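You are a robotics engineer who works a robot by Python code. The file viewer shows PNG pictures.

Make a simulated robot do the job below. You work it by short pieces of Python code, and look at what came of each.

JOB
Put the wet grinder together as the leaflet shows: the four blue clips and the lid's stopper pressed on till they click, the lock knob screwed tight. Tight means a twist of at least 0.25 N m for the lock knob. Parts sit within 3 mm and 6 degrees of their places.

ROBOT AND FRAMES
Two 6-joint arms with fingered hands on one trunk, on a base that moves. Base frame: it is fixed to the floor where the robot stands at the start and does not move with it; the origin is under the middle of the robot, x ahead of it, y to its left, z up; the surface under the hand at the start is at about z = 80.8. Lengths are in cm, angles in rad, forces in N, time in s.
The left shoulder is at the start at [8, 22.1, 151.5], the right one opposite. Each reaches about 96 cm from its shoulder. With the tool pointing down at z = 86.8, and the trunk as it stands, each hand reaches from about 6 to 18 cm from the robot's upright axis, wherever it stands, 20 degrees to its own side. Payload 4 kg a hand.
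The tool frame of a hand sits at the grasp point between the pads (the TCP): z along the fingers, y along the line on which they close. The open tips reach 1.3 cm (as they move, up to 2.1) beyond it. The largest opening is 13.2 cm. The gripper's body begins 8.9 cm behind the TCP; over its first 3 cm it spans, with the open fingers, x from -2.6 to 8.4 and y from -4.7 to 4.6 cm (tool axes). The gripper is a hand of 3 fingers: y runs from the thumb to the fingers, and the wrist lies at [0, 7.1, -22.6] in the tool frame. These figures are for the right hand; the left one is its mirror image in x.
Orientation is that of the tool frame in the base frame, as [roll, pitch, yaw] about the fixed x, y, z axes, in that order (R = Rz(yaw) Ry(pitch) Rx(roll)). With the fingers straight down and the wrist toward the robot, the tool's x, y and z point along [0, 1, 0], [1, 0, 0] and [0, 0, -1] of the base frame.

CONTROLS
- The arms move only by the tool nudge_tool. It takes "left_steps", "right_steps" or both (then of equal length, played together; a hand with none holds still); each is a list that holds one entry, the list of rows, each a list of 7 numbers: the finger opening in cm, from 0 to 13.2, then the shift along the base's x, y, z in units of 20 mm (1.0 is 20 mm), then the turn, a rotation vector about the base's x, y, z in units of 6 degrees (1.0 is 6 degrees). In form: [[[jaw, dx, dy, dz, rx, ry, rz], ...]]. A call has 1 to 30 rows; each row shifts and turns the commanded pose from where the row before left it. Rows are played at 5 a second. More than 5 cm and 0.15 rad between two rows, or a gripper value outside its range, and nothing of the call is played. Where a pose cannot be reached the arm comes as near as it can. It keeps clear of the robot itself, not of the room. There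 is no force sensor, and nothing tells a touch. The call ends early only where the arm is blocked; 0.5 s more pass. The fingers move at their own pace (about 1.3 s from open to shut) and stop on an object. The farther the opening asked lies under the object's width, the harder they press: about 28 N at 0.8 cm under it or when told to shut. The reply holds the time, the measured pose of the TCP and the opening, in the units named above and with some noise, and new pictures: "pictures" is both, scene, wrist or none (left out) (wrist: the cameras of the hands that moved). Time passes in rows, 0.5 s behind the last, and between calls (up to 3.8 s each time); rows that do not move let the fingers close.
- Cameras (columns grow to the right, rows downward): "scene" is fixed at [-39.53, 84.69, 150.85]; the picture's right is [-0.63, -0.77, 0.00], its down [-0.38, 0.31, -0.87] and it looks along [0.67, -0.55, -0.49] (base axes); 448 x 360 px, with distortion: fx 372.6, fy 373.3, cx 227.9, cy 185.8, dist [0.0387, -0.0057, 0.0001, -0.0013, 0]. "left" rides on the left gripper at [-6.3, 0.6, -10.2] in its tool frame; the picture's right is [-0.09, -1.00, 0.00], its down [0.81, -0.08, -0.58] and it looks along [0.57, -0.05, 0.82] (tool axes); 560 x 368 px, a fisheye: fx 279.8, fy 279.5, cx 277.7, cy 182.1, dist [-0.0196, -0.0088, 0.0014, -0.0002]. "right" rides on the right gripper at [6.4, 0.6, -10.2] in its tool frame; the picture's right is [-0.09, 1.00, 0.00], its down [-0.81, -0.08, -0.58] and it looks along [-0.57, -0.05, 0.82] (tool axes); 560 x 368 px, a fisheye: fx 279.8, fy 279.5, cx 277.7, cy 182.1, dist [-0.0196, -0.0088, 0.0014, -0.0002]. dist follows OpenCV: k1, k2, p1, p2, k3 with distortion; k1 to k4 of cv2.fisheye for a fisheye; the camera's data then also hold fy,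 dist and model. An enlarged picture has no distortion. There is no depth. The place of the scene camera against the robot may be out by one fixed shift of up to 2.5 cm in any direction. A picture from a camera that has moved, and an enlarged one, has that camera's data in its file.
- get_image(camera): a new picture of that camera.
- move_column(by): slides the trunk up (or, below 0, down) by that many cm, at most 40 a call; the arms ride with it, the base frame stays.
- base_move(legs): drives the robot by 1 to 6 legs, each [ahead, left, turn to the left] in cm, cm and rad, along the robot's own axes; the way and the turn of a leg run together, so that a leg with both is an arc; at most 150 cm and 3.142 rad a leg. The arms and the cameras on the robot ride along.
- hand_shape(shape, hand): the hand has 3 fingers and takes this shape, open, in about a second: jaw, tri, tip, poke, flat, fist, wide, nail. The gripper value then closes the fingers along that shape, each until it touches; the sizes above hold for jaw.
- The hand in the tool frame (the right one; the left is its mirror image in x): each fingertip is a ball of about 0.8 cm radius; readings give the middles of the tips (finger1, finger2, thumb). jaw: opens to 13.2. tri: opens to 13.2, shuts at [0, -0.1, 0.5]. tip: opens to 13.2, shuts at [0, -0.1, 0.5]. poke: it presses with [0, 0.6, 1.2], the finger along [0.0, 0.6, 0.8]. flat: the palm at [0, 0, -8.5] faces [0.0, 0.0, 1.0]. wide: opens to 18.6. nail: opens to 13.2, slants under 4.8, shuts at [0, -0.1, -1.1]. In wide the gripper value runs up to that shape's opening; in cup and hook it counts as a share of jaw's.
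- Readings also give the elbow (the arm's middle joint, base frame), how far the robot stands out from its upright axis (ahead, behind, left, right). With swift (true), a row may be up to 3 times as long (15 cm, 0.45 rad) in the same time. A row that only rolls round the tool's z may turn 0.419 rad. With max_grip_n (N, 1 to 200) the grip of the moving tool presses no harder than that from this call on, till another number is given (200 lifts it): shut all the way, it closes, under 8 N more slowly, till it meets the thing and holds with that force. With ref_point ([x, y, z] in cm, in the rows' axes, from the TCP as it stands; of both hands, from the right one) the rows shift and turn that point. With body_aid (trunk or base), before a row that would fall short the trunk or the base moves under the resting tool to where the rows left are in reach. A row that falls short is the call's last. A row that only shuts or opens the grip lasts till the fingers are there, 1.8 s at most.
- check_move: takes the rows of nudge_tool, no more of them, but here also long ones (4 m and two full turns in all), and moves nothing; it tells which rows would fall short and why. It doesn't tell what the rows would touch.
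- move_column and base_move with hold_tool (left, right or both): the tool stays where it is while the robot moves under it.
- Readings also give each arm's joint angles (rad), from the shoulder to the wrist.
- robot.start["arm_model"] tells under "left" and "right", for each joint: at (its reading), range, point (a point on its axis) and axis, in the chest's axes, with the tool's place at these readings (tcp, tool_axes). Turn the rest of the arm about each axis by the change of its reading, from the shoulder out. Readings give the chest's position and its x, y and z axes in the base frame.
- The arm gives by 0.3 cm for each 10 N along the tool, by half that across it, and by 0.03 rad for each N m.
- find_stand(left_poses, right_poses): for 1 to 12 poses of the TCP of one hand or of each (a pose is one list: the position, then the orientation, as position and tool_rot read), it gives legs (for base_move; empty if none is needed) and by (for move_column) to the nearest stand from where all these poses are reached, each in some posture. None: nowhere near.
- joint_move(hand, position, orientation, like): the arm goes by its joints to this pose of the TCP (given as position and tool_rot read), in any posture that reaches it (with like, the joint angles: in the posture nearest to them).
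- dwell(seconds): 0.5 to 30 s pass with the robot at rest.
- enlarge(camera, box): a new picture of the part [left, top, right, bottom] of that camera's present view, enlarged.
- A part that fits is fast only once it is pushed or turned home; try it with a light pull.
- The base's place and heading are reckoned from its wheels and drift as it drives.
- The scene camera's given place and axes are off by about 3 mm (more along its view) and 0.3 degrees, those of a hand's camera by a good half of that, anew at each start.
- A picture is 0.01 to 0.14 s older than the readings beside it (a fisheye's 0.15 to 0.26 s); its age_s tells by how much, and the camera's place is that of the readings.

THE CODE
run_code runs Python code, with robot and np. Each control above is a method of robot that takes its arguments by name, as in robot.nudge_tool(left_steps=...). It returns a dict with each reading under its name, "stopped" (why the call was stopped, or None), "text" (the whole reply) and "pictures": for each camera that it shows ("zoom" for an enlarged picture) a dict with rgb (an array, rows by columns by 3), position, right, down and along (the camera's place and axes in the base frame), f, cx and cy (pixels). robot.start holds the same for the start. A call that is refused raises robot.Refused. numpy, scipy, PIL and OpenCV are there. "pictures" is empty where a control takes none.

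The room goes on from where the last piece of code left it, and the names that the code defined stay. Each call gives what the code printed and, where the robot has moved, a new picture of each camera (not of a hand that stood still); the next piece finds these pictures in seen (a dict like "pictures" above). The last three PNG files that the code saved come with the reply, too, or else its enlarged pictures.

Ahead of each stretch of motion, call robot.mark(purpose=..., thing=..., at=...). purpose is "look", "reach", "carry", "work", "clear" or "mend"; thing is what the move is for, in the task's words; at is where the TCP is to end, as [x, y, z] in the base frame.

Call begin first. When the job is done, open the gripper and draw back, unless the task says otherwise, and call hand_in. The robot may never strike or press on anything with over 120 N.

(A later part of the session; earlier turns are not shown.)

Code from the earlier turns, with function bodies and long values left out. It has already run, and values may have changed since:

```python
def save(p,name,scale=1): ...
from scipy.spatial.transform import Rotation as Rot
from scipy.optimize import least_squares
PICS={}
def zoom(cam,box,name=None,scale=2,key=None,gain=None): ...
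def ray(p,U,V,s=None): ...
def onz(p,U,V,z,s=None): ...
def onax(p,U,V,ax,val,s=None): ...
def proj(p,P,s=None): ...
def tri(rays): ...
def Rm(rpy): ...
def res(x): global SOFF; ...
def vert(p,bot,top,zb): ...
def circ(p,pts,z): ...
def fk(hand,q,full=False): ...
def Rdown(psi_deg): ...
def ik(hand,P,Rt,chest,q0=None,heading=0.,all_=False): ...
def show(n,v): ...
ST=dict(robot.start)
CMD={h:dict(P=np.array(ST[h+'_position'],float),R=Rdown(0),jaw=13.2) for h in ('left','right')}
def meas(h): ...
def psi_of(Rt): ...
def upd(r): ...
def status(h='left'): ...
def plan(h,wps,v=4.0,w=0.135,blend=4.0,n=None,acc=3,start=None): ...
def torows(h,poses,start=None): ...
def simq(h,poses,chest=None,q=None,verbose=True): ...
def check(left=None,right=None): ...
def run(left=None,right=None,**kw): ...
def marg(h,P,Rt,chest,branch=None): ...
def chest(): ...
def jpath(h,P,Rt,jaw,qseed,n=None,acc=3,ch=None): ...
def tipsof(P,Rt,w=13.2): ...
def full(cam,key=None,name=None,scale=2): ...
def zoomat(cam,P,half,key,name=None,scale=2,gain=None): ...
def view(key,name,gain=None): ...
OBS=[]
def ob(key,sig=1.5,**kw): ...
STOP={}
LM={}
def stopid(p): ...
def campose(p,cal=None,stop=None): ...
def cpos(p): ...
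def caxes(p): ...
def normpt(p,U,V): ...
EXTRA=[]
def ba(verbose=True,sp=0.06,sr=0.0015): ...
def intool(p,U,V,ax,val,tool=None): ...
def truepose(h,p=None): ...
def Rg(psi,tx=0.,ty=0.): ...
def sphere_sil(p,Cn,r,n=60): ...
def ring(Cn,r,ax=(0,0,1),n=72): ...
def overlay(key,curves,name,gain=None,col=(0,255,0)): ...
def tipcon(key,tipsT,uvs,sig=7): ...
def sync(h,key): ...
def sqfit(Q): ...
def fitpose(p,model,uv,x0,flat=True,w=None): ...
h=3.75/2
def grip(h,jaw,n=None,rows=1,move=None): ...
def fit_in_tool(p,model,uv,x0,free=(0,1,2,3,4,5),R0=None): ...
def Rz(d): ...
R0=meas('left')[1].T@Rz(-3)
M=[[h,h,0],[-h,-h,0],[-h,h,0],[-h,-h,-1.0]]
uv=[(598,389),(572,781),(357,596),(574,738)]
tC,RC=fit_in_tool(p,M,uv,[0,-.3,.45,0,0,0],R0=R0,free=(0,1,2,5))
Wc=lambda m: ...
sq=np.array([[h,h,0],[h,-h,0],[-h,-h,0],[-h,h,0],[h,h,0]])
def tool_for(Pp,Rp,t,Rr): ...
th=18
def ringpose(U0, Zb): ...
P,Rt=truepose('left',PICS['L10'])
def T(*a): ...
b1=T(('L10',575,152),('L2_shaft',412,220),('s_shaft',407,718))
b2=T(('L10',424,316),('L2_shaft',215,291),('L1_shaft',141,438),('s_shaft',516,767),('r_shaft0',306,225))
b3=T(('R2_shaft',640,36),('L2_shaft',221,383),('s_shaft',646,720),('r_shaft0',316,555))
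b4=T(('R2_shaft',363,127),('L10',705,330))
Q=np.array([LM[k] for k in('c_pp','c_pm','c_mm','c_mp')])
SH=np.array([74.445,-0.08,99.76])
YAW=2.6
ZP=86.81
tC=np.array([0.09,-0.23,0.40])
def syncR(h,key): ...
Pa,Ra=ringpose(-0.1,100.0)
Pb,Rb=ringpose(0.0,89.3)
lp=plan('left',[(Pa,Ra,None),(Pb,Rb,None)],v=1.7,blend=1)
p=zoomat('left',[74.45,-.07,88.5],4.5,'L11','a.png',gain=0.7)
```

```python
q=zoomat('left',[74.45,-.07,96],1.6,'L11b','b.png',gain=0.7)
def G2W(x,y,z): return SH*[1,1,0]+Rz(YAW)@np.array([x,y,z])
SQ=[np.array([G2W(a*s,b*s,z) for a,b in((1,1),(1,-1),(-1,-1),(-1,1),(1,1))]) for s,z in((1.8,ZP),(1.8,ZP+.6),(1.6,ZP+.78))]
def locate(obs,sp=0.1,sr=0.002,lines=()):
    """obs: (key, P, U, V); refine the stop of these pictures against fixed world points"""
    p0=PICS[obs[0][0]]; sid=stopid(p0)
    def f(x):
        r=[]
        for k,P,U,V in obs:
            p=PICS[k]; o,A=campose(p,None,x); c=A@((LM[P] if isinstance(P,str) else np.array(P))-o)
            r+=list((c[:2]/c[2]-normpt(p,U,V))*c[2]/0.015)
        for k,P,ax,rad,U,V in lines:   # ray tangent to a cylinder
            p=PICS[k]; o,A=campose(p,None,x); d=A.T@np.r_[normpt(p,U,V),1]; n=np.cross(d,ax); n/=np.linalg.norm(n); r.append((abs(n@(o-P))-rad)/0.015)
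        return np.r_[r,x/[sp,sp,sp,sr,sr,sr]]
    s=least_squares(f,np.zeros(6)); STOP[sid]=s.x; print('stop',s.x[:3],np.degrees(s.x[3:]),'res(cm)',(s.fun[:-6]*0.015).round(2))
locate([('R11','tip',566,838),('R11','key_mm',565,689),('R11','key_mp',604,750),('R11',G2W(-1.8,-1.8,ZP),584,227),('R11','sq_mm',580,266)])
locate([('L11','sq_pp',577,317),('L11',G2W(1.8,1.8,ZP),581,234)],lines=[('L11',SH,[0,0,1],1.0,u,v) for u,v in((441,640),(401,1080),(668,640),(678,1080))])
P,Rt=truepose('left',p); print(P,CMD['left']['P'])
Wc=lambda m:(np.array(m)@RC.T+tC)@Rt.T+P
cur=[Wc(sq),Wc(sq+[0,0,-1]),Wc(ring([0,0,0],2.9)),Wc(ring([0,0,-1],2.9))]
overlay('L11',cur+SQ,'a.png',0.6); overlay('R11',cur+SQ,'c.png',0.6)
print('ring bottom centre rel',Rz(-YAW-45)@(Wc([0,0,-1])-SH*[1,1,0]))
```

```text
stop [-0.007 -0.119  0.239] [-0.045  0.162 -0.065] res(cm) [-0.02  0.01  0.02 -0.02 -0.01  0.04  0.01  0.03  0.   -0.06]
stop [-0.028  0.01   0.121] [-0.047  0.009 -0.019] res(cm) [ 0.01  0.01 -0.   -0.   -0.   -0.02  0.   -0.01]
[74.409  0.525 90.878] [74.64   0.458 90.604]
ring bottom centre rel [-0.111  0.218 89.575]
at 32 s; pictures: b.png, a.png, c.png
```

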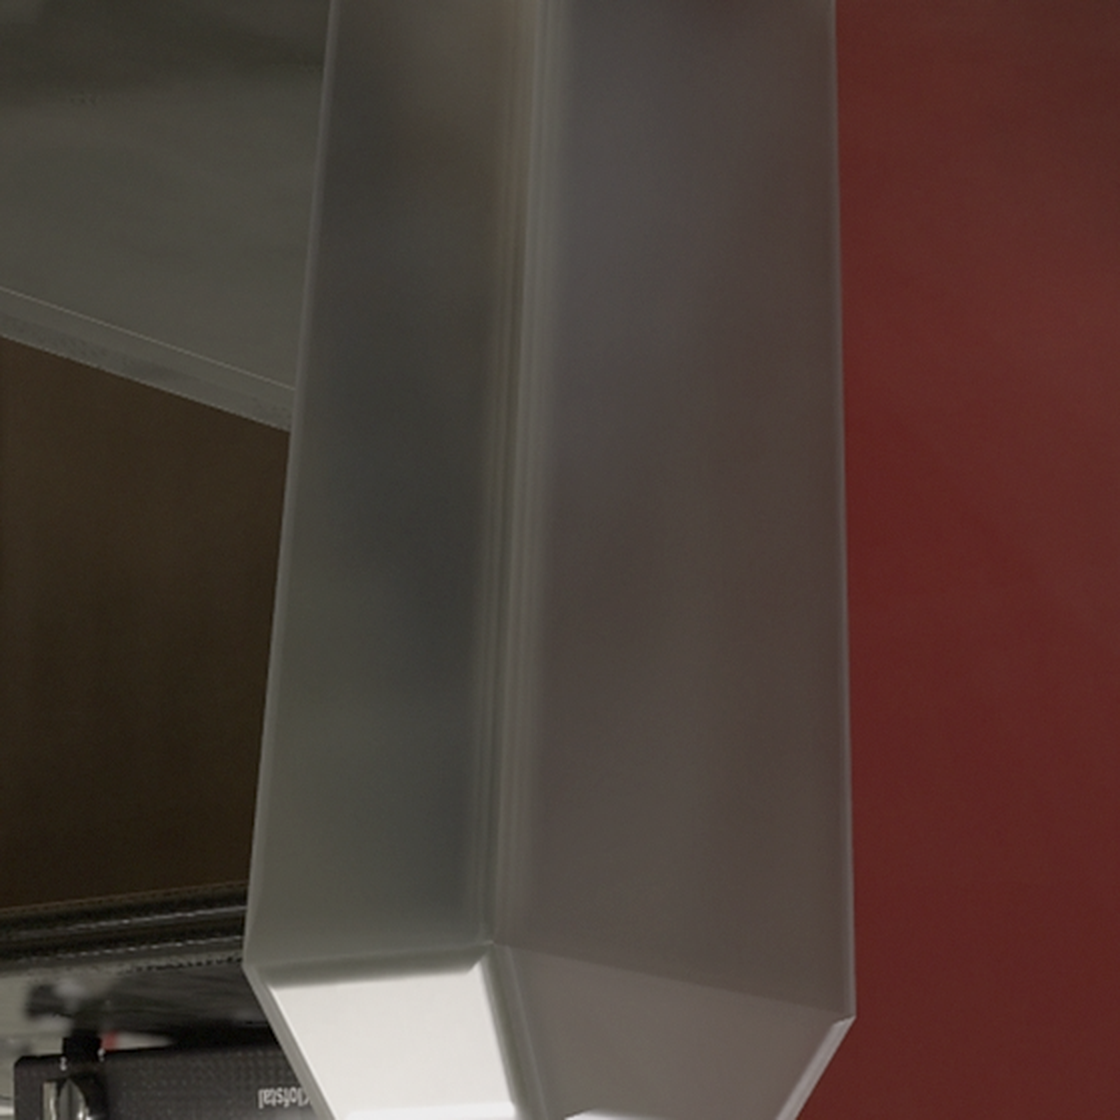

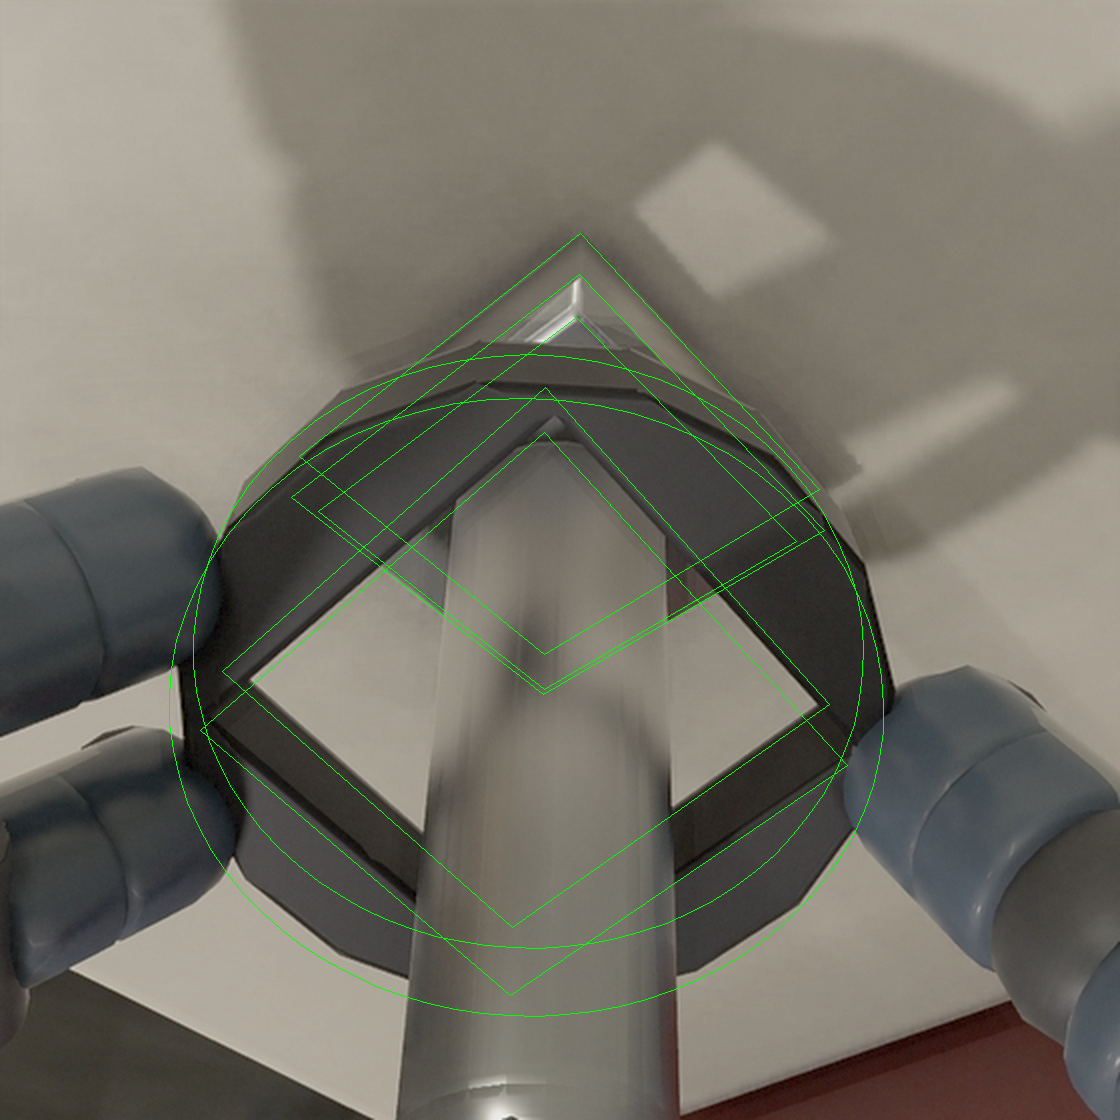

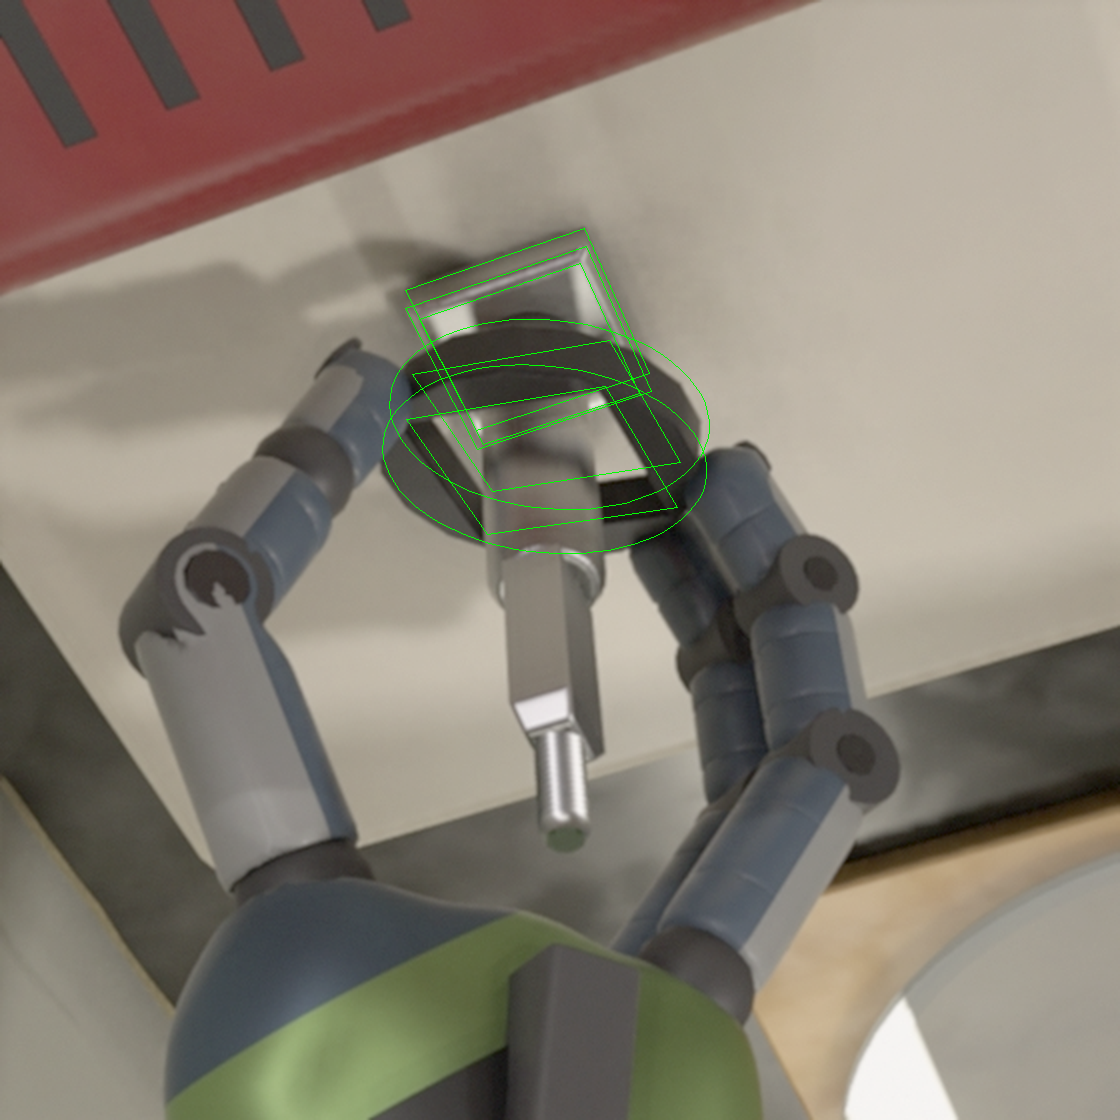

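```python
MNT={}
for h_ in ('left','right'):
    seen_=set(); ps=[];rs=[]
    for k,q in PICS.items():
        if q['cam']==h_ and 'tool' in q and stopid(q) not in seen_:
            seen_.add(stopid(q)); P,Rt=q['tool']; A=np.array([q['right'],q['down'],q['along']])
            ps.append(Rt.T@(np.array(q['position'])-P)); rs.append(Rot.from_matrix(Rt.T@A.T))
    rs=Rot.concatenate(rs); m=rs.mean(); ps=np.array(ps)
    print(h_,len(ps),ps.mean(0),ps.std(0),np.degrees((rs*m.inv()).as_rotvec().std(0)),m.as_matrix().T)
    MNT[h_]=(np.array([-6.3,0.6,-10.2]) if h_=='left' else np.array([6.4,0.6,-10.2]),m.as_matrix())
def camtool(q):
    mp,mR=MNT[q['cam']]; A=np.array([q['right'],q['down'],q['along']]); U_,_,Vt=np.linalg.svd(A); Rt=(U_@Vt).T@mR.T
    return np.array(q['position'])-Rt@mp,Rt
for k,q in PICS.items():
    if q['cam']!='scene':
        if 'tool' in q: q['read']=q['tool']
        q['tool']=camtool(q)
def zoomat(cam,P,half,key,name=None,scale=2,gain=None):
    p=full(cam); u,v=proj(p,P,1); d=np.linalg.norm(np.array(P)-cpos(p)); h=max(half/d*p['f'],12)
    H,Wd=p['rgb'].shape[:2]
    box=[max(0,u-h),max(0,v-h),min(Wd,u+h),min(H,v+h)]
    q=zoom(cam,box,name,scale,key,gain)
    if cam!='scene': q['read']=meas(cam); q['tool']=camtool(q); q['tips']=np.array(ST[cam+'_fingertips']); q['cmd']=(CMD[cam]['P'].copy(),CMD[cam]['R'].copy())
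    return q
EXTRA.clear()
tipcon('L3_coup',[[-1.22,4.05,0.56],[1.22,4.07,0.47],[-0.02,-4.26,0.35]],[(99,587),(122,812),(997,780)])
ob('L11',2,sq_pp=(577,317)); ob('L11b',6,key_pp=(490,940),key_mp=(244,966))
ob('R11',2,tip=(566,838),key_mm=(565,689),key_mp=(604,750),sq_mm=(580,266))
sd=ba(sp=0.09)
tC,RC=fit_in_tool(PICS['L9_coup'],M,uv,[0,-.3,.45,0,0,0],R0=R0,free=(0,1,2,5))
P,Rt=truepose('left',PICS['L10'])
for n,m in (('r10_pp',[h,h,0]),('r10_mp',[-h,h,0])): print(n,Rt.T@(LM[n]-P),RC@m+tC)
print(LM['tip'],sqfit([LM[n] for n in ('sq_pp','sq_mp','sq_mm','sq_pm')]),np.linalg.norm(LM['r10_pp']-LM['r10_mp']))
```

```text
left 11 [ -6.392   0.648 -10.194] [0.133 0.074 0.087] [0.074 0.079 0.075] [[-0.092 -0.996 -0.   ]
 [ 0.814 -0.075 -0.576]
 [ 0.573 -0.054  0.817]]
right 4 [  6.39    0.503 -10.123] [0.111 0.054 0.032] [0.085 0.034 0.049] [[-0.093  0.996 -0.002]
 [-0.814 -0.077 -0.575]
 [-0.573 -0.052  0.818]]
cost 33.0 n 146 outliers [('L1_shaft', 'sq_mm', array([ 4.2, -1.1]))]
scene [-0.528  1.382 -0.207] [-0.022 -0.011  0.139] sd [0.275 0.206 0.381] [0.09  0.112 0.126]
left [ 0.15  -0.085 -0.114] [ 0.144  0.049 -0.093] sd [0.042 0.046 0.065] [0.121 0.092 0.087]
right [-0.075  0.259 -0.031] [ 0.038 -0.171 -0.119] sd [0.076 0.083 0.122] [0.107 0.116 0.136]
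left [ 51.36  43.05 123.92] [ 0.092  0.044 -0.166] [ 0.077 -0.067  0.044]
left [ 51.5   43.11 112.38] [-0.079  0.063  0.064] [ 0.004  0.031 -0.03 ]
left [53.05 31.93 97.87] [-0.04  -0.134  0.022] [-0.026  0.02   0.021]
left [80.57  7.48 98.46] [-0.024 -0.06   0.062] [-0.02   0.004  0.001]
left [ 80.77   7.5  110.17] [ 0.088 -0.003 -0.036] [-0.002 -0.     0.007]
right [ 67.27 -25.54 124.16] [ 0.025  0.033 -0.044] [ 0.02  -0.057 -0.01 ]
right [ 67.31 -25.78 124.09] [0.008 0.008 0.012] [0.009 0.001 0.007]
right [ 67.31 -25.77 124.09] [-0.006 -0.026  0.081] [-0.008  0.031 -0.006]
right [ 67.38 -25.52 124.05] [-0.048  0.005  0.002] [-0.011  0.001  0.01 ]
right [ 68.86   0.66 118.23] [-0.051 -0.029 -0.009] [ 0.029  0.028 -0.   ]
fit [-0.07  -0.216  0.415] [0.   0.   0.53] res 2.3
r10_pp [-2.699 -0.048  0.469] [-2.719 -0.11   0.414]
r10_mp [-0.001  2.448  0.478] [0.037 2.433 0.462]
[74.475 -0.011 99.665] (array([74.481, -0.002, 87.444]), np.float64(2.6956045296240814)) 3.675736901468587
at 32 s; pictures: none, as the robot has not moved
```

```python
b1=T(('L10',575,152),('L2_shaft',412,220),('s_shaft',407,718),('L11',581,234))
b3=T(('R2_shaft',640,36),('L2_shaft',221,383),('s_shaft',646,720),('r_shaft0',316,555))
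SH=np.array([74.478,-0.006,99.665]); YAW=2.7; ZP=(b1[2]+b3[2])/2; tC=np.array([-0.06,-0.21,0.44]); print(ZP)
ud=np.array([np.cos(np.radians(45+YAW)),np.sin(np.radians(45+YAW)),0]); Rtilt=Rot.from_rotvec(np.cross([0,0,1],ud)*np.radians(th)).as_matrix()@Rz(YAW)
P,Rt=truepose('left',PICS['L11']); print('ring bottom centre rel',Rz(-YAW-45)@(Wc([0,0,-1])-SH*[1,1,0]))
syncR('left','L11')
Pa,Ra=ringpose(0.17,ZP+2.1); Pb,Rb=ringpose(0.15,ZP+0.96)
lp=plan('left',[(Pa,Ra,None),(Pb,Rb,None)],v=0.5,blend=0.3,acc=2)
run(left=lp)
p=zoomat('left',[74.45,-.07,88],4.5,'L12','a.png',gain=0.6)
zoomat('right',[74.5,0,92],8,'R12','b.png',gain=0.7);
```

```text
[76.205  1.875 86.689] [0.019, 0.016, 0.025, 0.011]
[72.759 -1.882 86.698] [0.029, 0.052, 0.073, 0.041]
86.69365270730182
ring bottom centre rel [ 0.009  0.165 89.387]
sync [-0.157  0.082  0.172] [0.169 0.238 0.325]
left P [74.65  0.59 88.93] err [-0.045  0.054 -0.113] psi 135.3 roterr(deg) [-0.21  0.06  0.06] w 5.1 q [-0.173  0.96   0.698  0.637 -1.237  2.566] t 33.5 stopped None
at 34 s; pictures: scene, left, a.png, b.png
```

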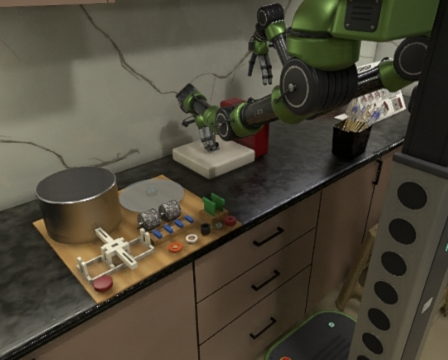

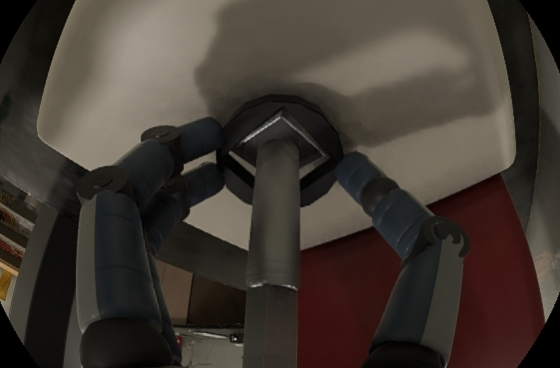

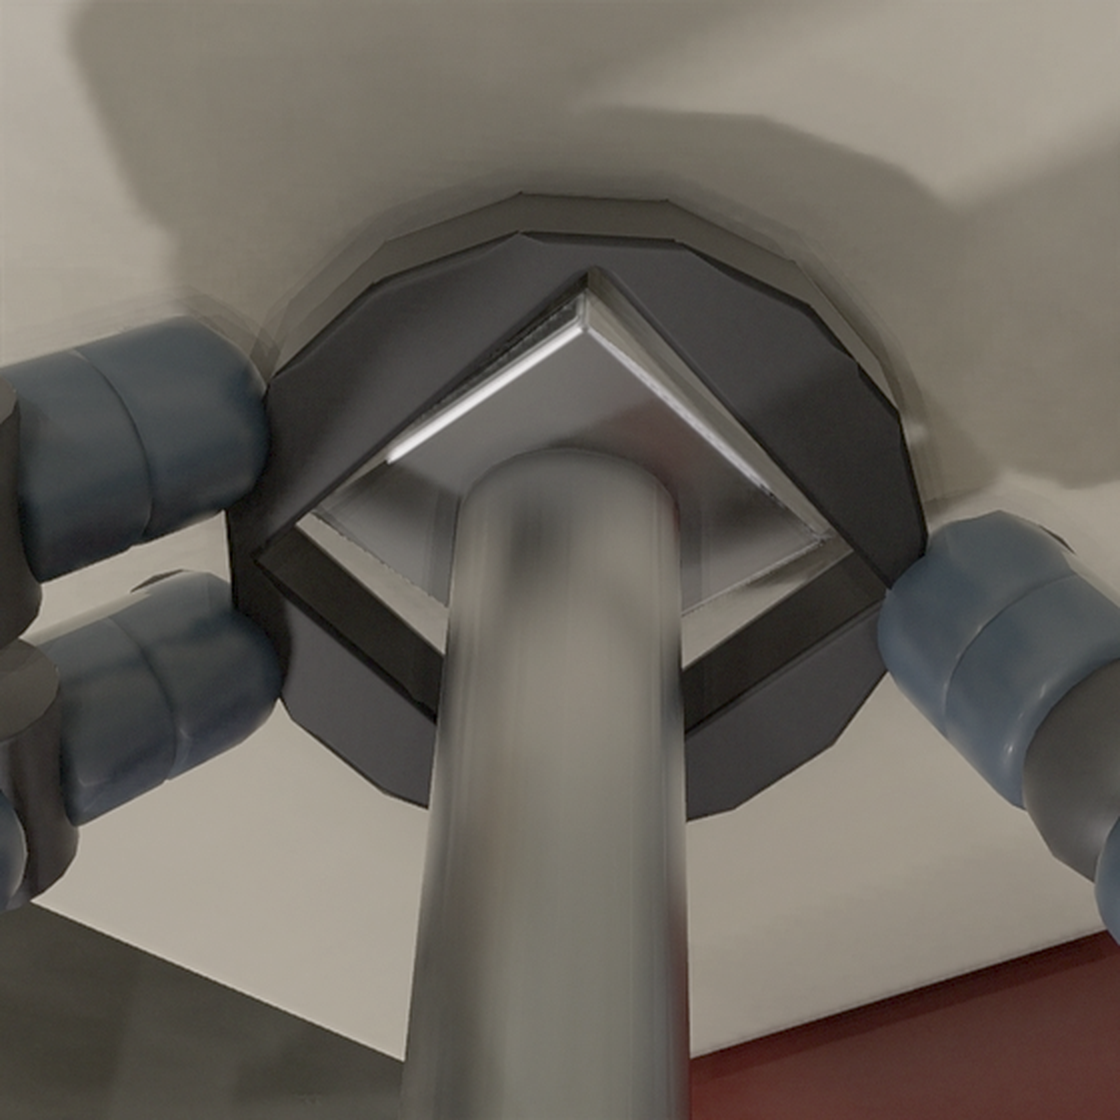

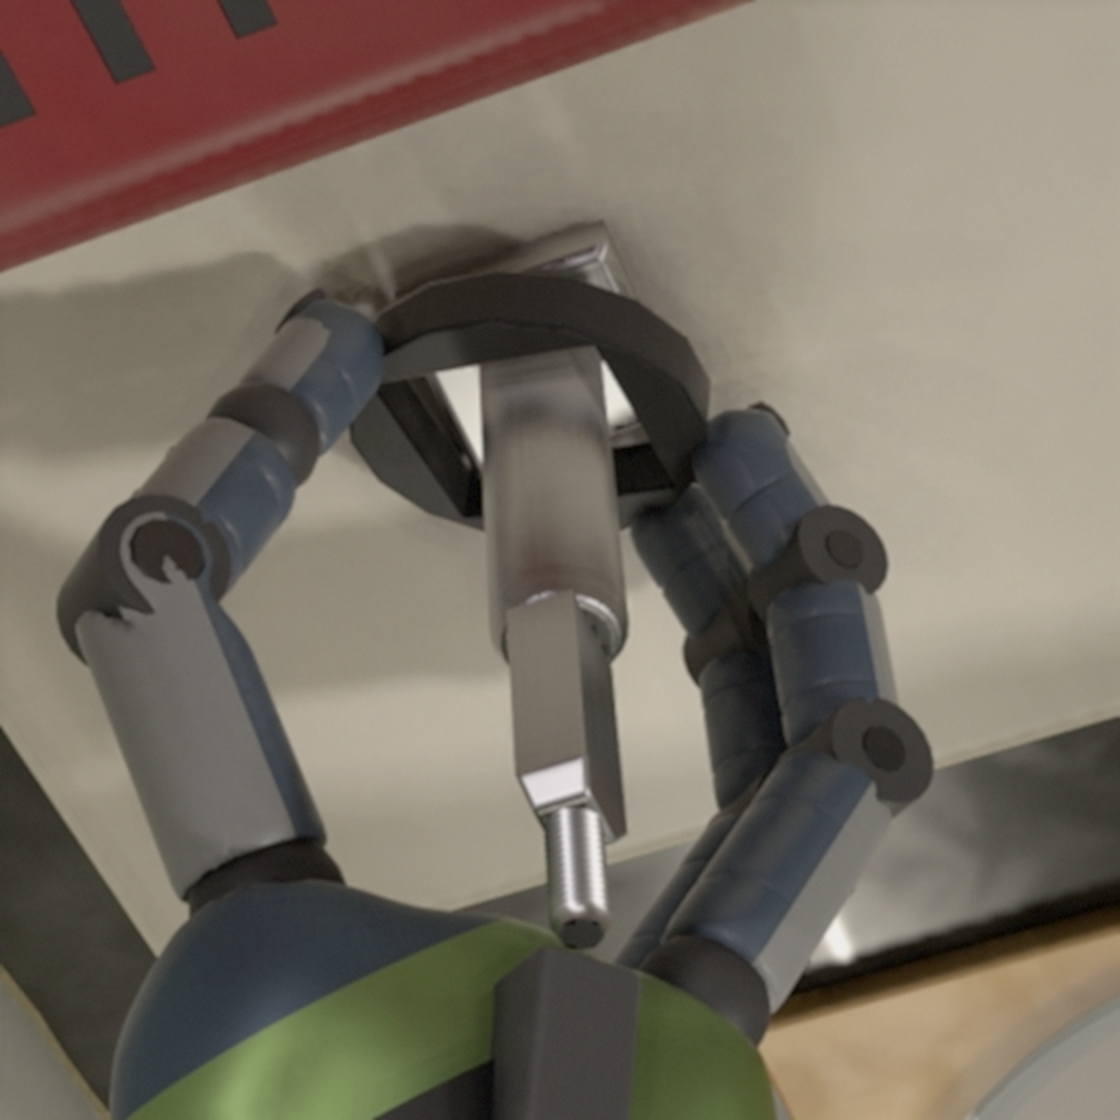

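```python
locate([('L12','sq_pp',585,329),('L12','sq_pm',823,541)],lines=[('L12',SH,[0,0,1],1.0,u,v) for u,v in((447,640),(405,1050),(682,640),(692,1050))])
P,Rt=truepose('left',PICS['L12']); print('ring bottom centre rel',Rz(-YAW-45)@(Wc([0,0,-1])-SH*[1,1,0]),ZP+0.9, proj(PICS['L12'],Wc([h,h,0])))
```

```text
stop [-0.115 -0.037 -0.058] [ 0.023  0.026 -0.025] res(cm) [ 0.01  0.01 -0.02 -0.01 -0.   -0.   -0.02  0.  ]
ring bottom centre rel [ 0.217 -0.028 87.552] 87.59365270730183 [593.497 265.157]
at 34 s; pictures: none, as the robot has not moved
```

```python
c=CMD['left']; P1=c['P']-ud*0.09+[0,0,0.03]
run(left=[(P1,c['R'],0.0),(P1,c['R'],0.0)])
robot.mark(purpose='clear',thing='black coupler',at=P1.tolist())
grip('left',7.5,rows=2)
p=zoomat('left',[74.45,-.07,88],4.5,'L13','a.png',gain=0.6)
zoomat('right',[74.5,0,88],4,'R13','b.png',gain=0.7);
```

```text
left P [74.66  0.31 89.15] err [ 0.026 -0.16   0.077] psi 135.3 roterr(deg) [-0.21  0.06  0.06] w 5.1 q [-0.175  0.953  0.712  0.635 -1.243  2.571] t 34.4 stopped None
left P [74.64  0.3  89.14] err [ 0.006 -0.17   0.067] psi 135.3 roterr(deg) [-0.21  0.06  0.06] w 7.31 q [-0.175  0.953  0.712  0.635 -1.243  2.571] t 35.8 stopped None
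[[-1.21, 4.46, 0.46], [1.2, 4.47, 0.53], [-0.01, -4.56, 0.4]]
at 36 s; pictures: scene, left, a.png, b.png
```

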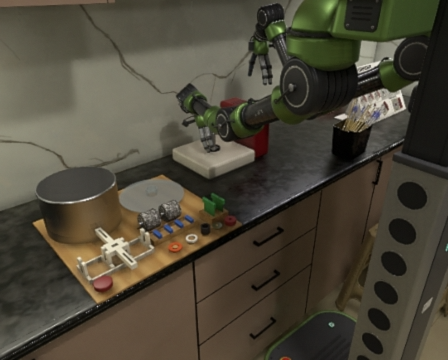

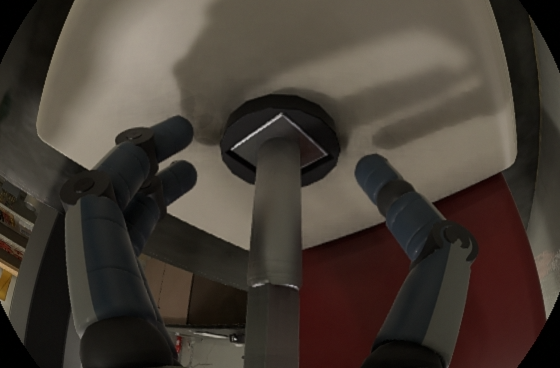

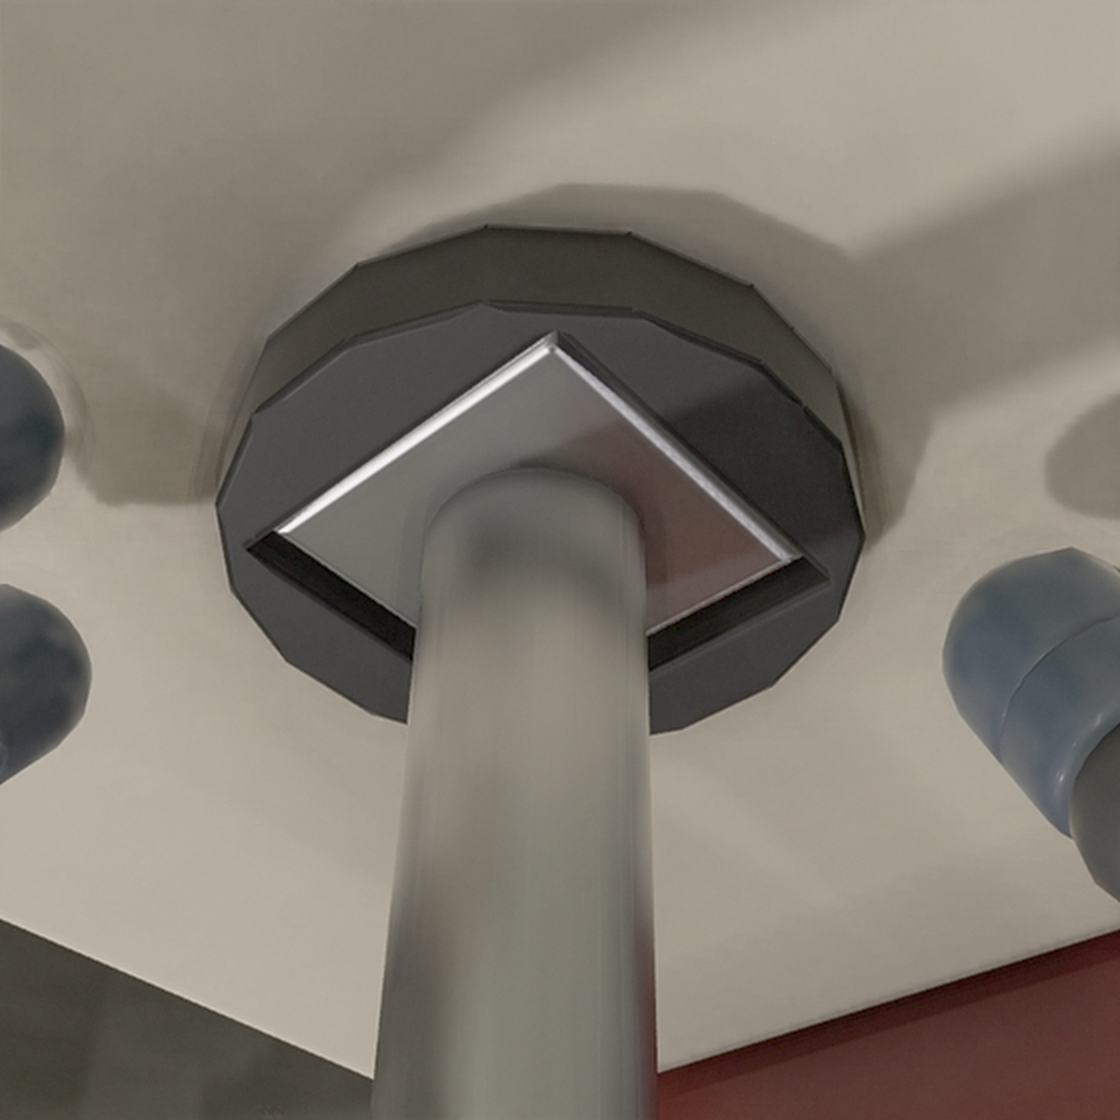

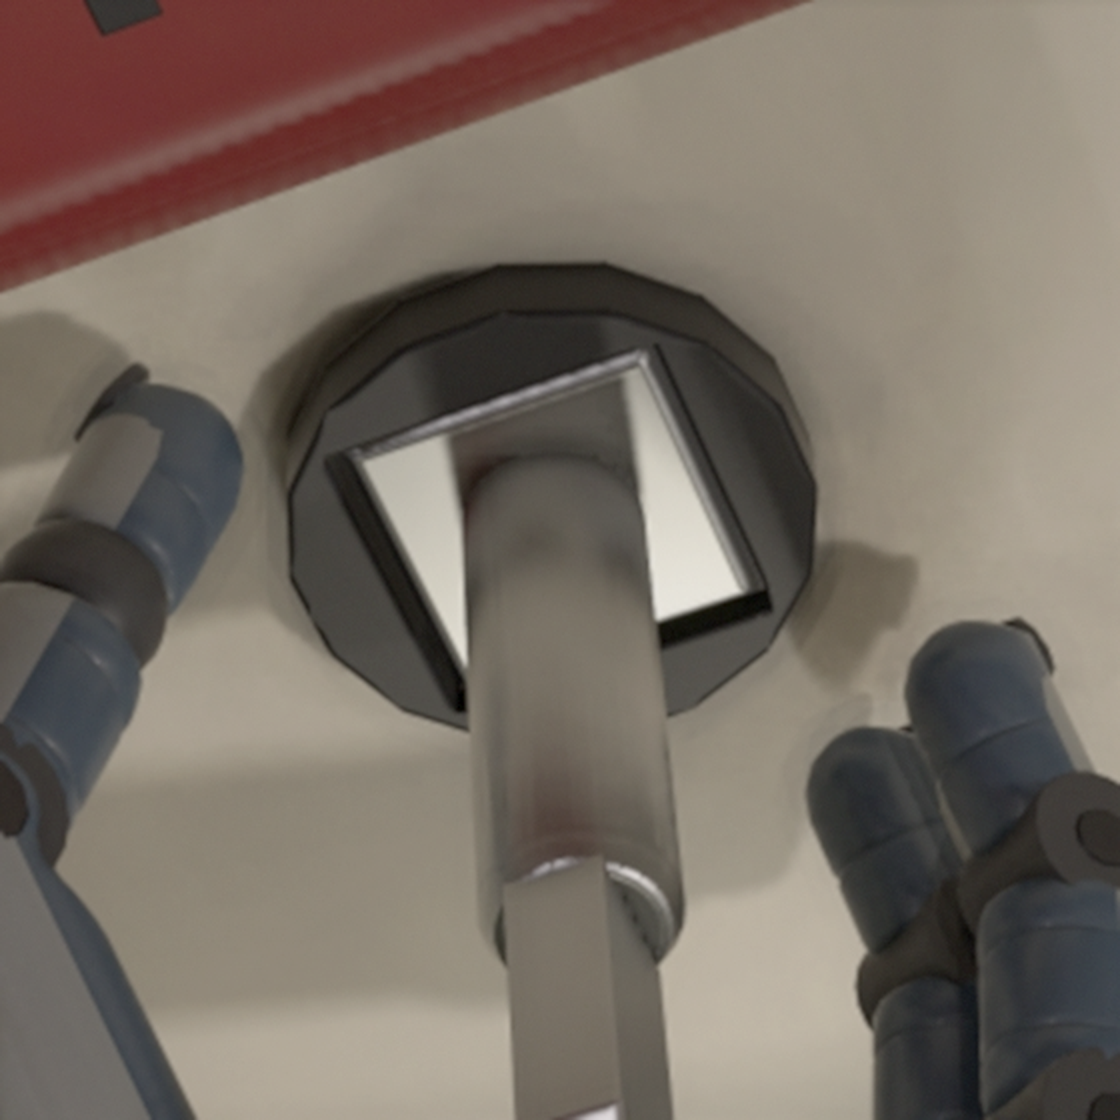

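```python
locate([('R13','sq_mm',637,368),('R13','sq_pm',363,463),('R13','sq_mp',745,592)])
for uv_ in [(655,340),(325,460),(773,609)]: print(Rz(-YAW)@(onz(PICS['R13'],*uv_,ZP+1)-SH*[1,1,0]))
P0=CMD['left']['P']
lp=plan('left',[(P0+[0,0,1.5]+ud*0.6,None,None),(P0+ud*5+[-1,1,6],None,None),([72,25,103],Rg(142,-1),None),([64.3,57,104],Rg(150,-1),7.0)],v=4.2,blend=6)
simq('left',lp); print(np.array([q[0] for q in lp]))
robot.mark(purpose='reach',thing='drum',at=[64.3,58,88])
run(left=lp)
p=zoomat('left',[64.3,58.2,86],5,'L14','a.png',gain=0.7); full('left','L14f','b.png',2);
```

```text
stop [-0.034 -0.027  0.057] [ 0.002 -0.007 -0.014] res(cm) [ 0.04 -0.01 -0.02  0.02 -0.01 -0.  ]
[-1.901 -2.017 87.694]
[ 1.878 -1.95  87.694]
[-1.863  1.778 87.694]
left rows 17 max ik err 0.00 at 4 
 min [-0.163  0.806  0.673  0.487 -1.806  2.221] 
 max [ 0.654  1.029  1.452  0.644 -1.25   2.602] 
 end [ 0.654  0.944  1.194  0.638 -1.791  2.221]
[[ 74.991   0.9    90.344]
 [ 75.818   2.605  92.362]
 [ 76.573   5.596  94.95 ]
 [ 75.978   9.222  96.693]
 [ 75.021  13.017  98.21 ]
 [ 74.064  16.813  99.728]
 [ 73.107  20.613 101.226]
 [ 72.143  24.486 102.366]
 [ 71.171  28.458 103.022]
 [ 70.19   32.52  103.235]
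 [ 69.209  36.6   103.363]
 [ 68.227  40.68  103.49 ]
 [ 67.245  44.76  103.618]
 [ 66.263  48.84  103.745]
 [ 65.282  52.92  103.873]
 [ 64.627  55.64  103.958]
 [ 64.3    57.    104.   ]]
left P [ 64.3   56.75 103.89] err [ 0.   -0.25 -0.11] psi 149.6 roterr(deg) [-0.29 -0.15 -0.38] w 7.02 q [ 0.651  0.935  1.236  0.648 -1.812  2.238] t 40.4 stopped None
at 40 s; pictures: scene, left, a.png, b.png
```

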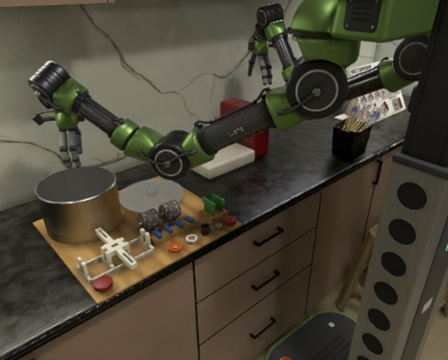

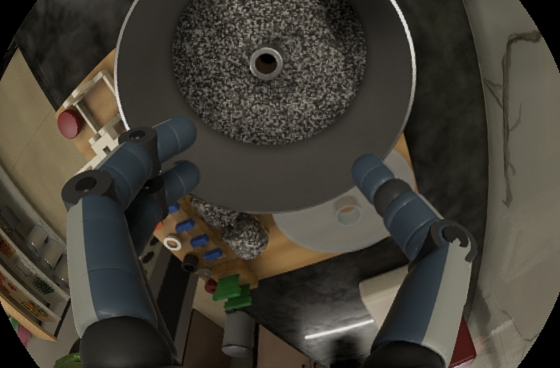

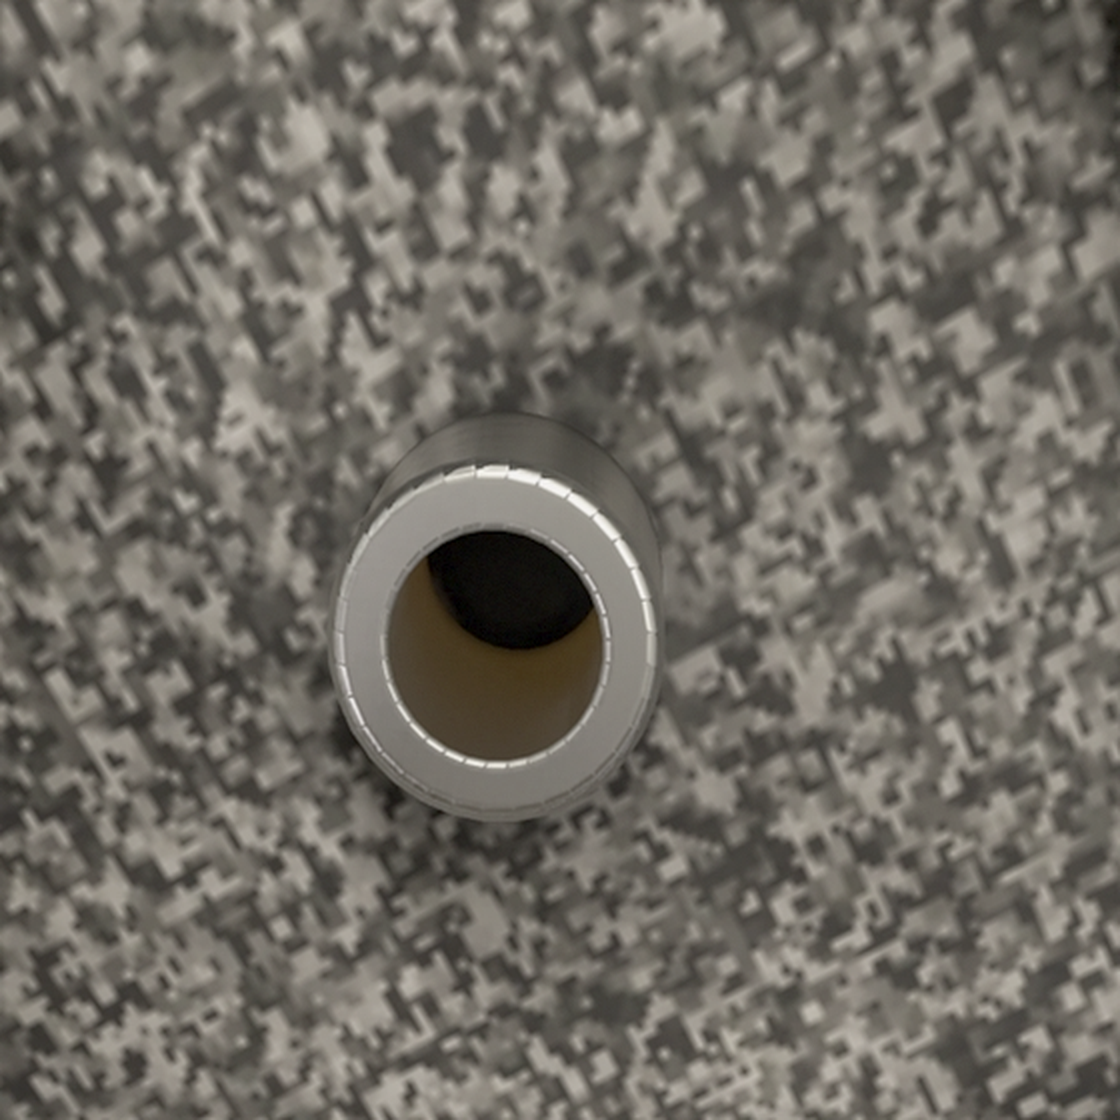

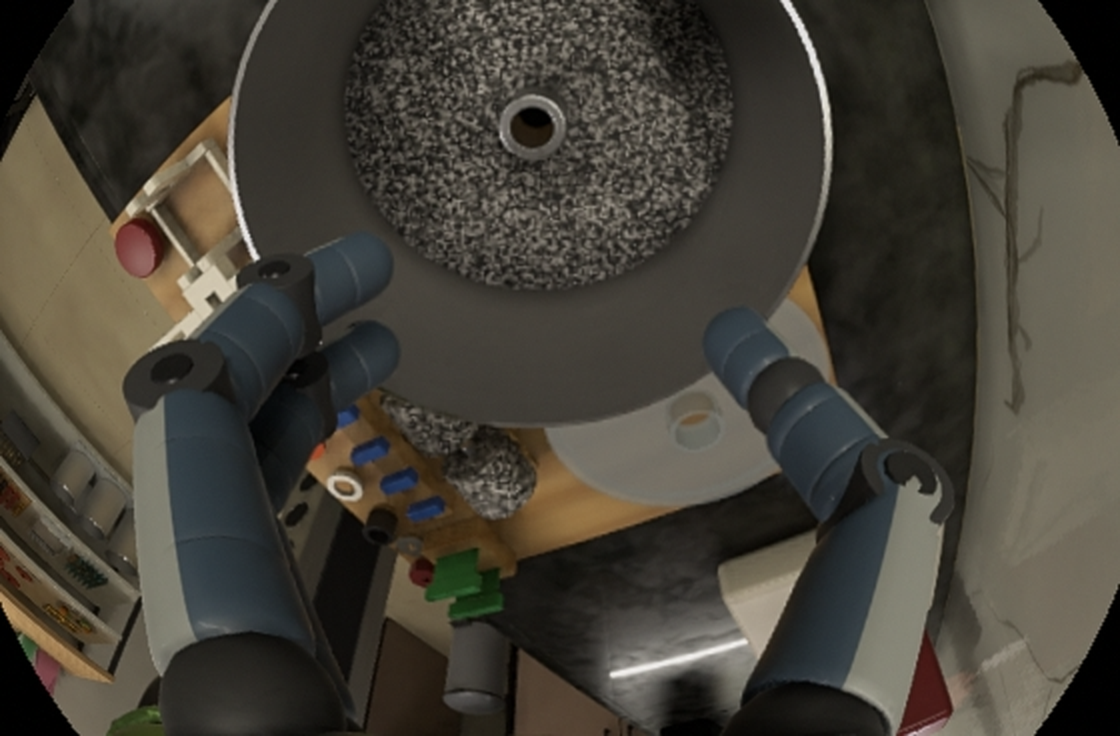

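```python
pf=PICS['L14f']; pf['tool']=camtool(pf); ph=PICS['L14']
def circres(p,pts,cx,cy,z,r): 
    Q=np.array([onz(p,*q,z) for q in pts]); return np.hypot(Q[:,0]-cx,Q[:,1]-cy)-r
rimS=[(90,320),(170,425),(400,458),(700,398),(900,265),(932,195),(800,82),(600,67),(300,135)]
rimL=[(268,0),(238,75),(227,160),(240,235),(832,150),(822,70),(793,0),(815,235),(560,428),(480,425),(680,388)]
s=least_squares(lambda x:np.r_[circres(PICS['s_drum'],rimS,*x),circres(pf,rimL,*x)],[64.3,58.2,95.5,11.2]); print('rim',s.x,np.abs(s.fun).max()); DR=s.x
print('floor',[(z,circ(pf,[(378,2),(346,90),(355,175),(410,248),(530,290),(620,277),(700,210),(733,110),(705,2)],z)) for z in (83,83.5,84,84.5)])
out=[(330,640),(360,530),(430,472),(490,463),(580,490),(640,560),(659,650),(630,745),(570,803),(505,822),(410,795),(350,725)]
inn=[(388,640),(410,570),(490,531),(570,565),(603,645),(580,725),(500,762),(420,730)]
for z in (85,86,87,88): print('hub',z,circ(ph,out,z),circ(ph,inn,z))
for z in (83,83.5,84,84.5): print('hub base',z,circ(ph,[(375,495),(420,440),(510,412),(590,440),(645,505),(662,570)],z))
for z in (81.4,82,82.4): print('bore',z,circ(ph,[(427,560),(440,605),(480,640),(520,650),(565,637),(595,608)],z))
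```

```text
rim [63.667 58.648 95.88  11.19 ] 0.2599095411071737
floor [(83, (array([63.625, 58.531, 11.229]), np.float64(0.2031546535179185))), (83.5, (array([63.683, 58.596, 11.05 ]), np.float64(0.19990220577044937))), (84, (array([63.741, 58.66 , 10.87 ]), np.float64(0.19664975833057063))), (84.5, (array([63.799, 58.724, 10.69 ]), np.float64(0.19339731071763744)))]
hub 85 (array([63.377, 58.162,  1.795]), np.float64(0.0247976929828313)) (array([63.384, 58.14 ,  1.171]), np.float64(0.018376060513786818))
hub 86 (array([63.51 , 58.312,  1.734]), np.float64(0.023949358818347033)) (array([63.516, 58.291,  1.131]), np.float64(0.01774741167749072))
hub 87 (array([63.643, 58.462,  1.672]), np.float64(0.023101024652050217)) (array([63.649, 58.441,  1.091]), np.float64(0.017118762837540658))
hub 88 (array([63.775, 58.612,  1.611]), np.float64(0.022252690485796922)) (array([63.781, 58.592,  1.051]), np.float64(0.016490114000437872))
hub base 83 (array([63.564, 58.381,  1.749]), np.float64(0.005277336025700574))
hub base 83.5 (array([63.623, 58.448,  1.721]), np.float64(0.005192847391954025))
hub base 84 (array([63.682, 58.514,  1.693]), np.float64(0.005108358758145082))
hub base 84.5 (array([63.741, 58.581,  1.665]), np.float64(0.005023870124474694))
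bore 81.4 (array([63.642, 58.467,  1.104]), np.float64(0.01986135871556649))
bore 82 (array([63.708, 58.542,  1.084]), np.float64(0.019498384717414385))
bore 82.4 (array([63.752, 58.592,  1.07 ]), np.float64(0.01925640205288004))
at 40 s; pictures: none, as the robot has not moved
```

```python
def setcmd(h,key):
    """re-anchor the commanded pose on the mean of both readings"""
    p=PICS[key]
    if stopid(p) in STOP: P,Rt=truepose(h,p)
    else:
        P=(p['tool'][0]+p['read'][0]+CMD[h]['P'])/3; Rt=Rot.from_matrix([p['tool'][1],p['read'][1]]).mean().as_matrix()
    print('sync',P-CMD[h]['P']); CMD[h]['P']=P.copy(); CMD[h]['R']=Rt.copy()
setcmd('left','L14')
HUB=np.array([63.63,58.45,86.8]); RD=Rg(150,-0.7)
G=HUB-RD@np.array([0,-0.05,0]); 
lp=plan('left',[([G[0],G[1],97],RD,6),([G[0],G[1],89.3],None,None)],v=2.8); simq('left',lp)
run(left=lp)
ph=zoomat('left',HUB,4.5,'L15','a.png',gain=0.7); print(ST['left_elbow'])
```

```text
sync [-0.023 -0.153 -0.033]
left rows 8 max ik err 0.00 at 1 
 min [ 0.653  0.804  1.02   0.631 -1.782  2.017] 
 max [ 0.677  0.933  1.192  0.643 -1.546  2.212] 
 end [ 0.677  0.804  1.02   0.632 -1.546  2.017]
left P [63.63 58.7  89.27] err [ 0.043  0.225 -0.03 ] psi 150.1 roterr(deg) [ 0.08 -0.09  0.08] w 6.03 q [ 0.679  0.792  1.059  0.632 -1.562  2.028] t 42.6 stopped None
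[30.77, 40.39, 106.34]
at 43 s; pictures: scene, left, a.png
```

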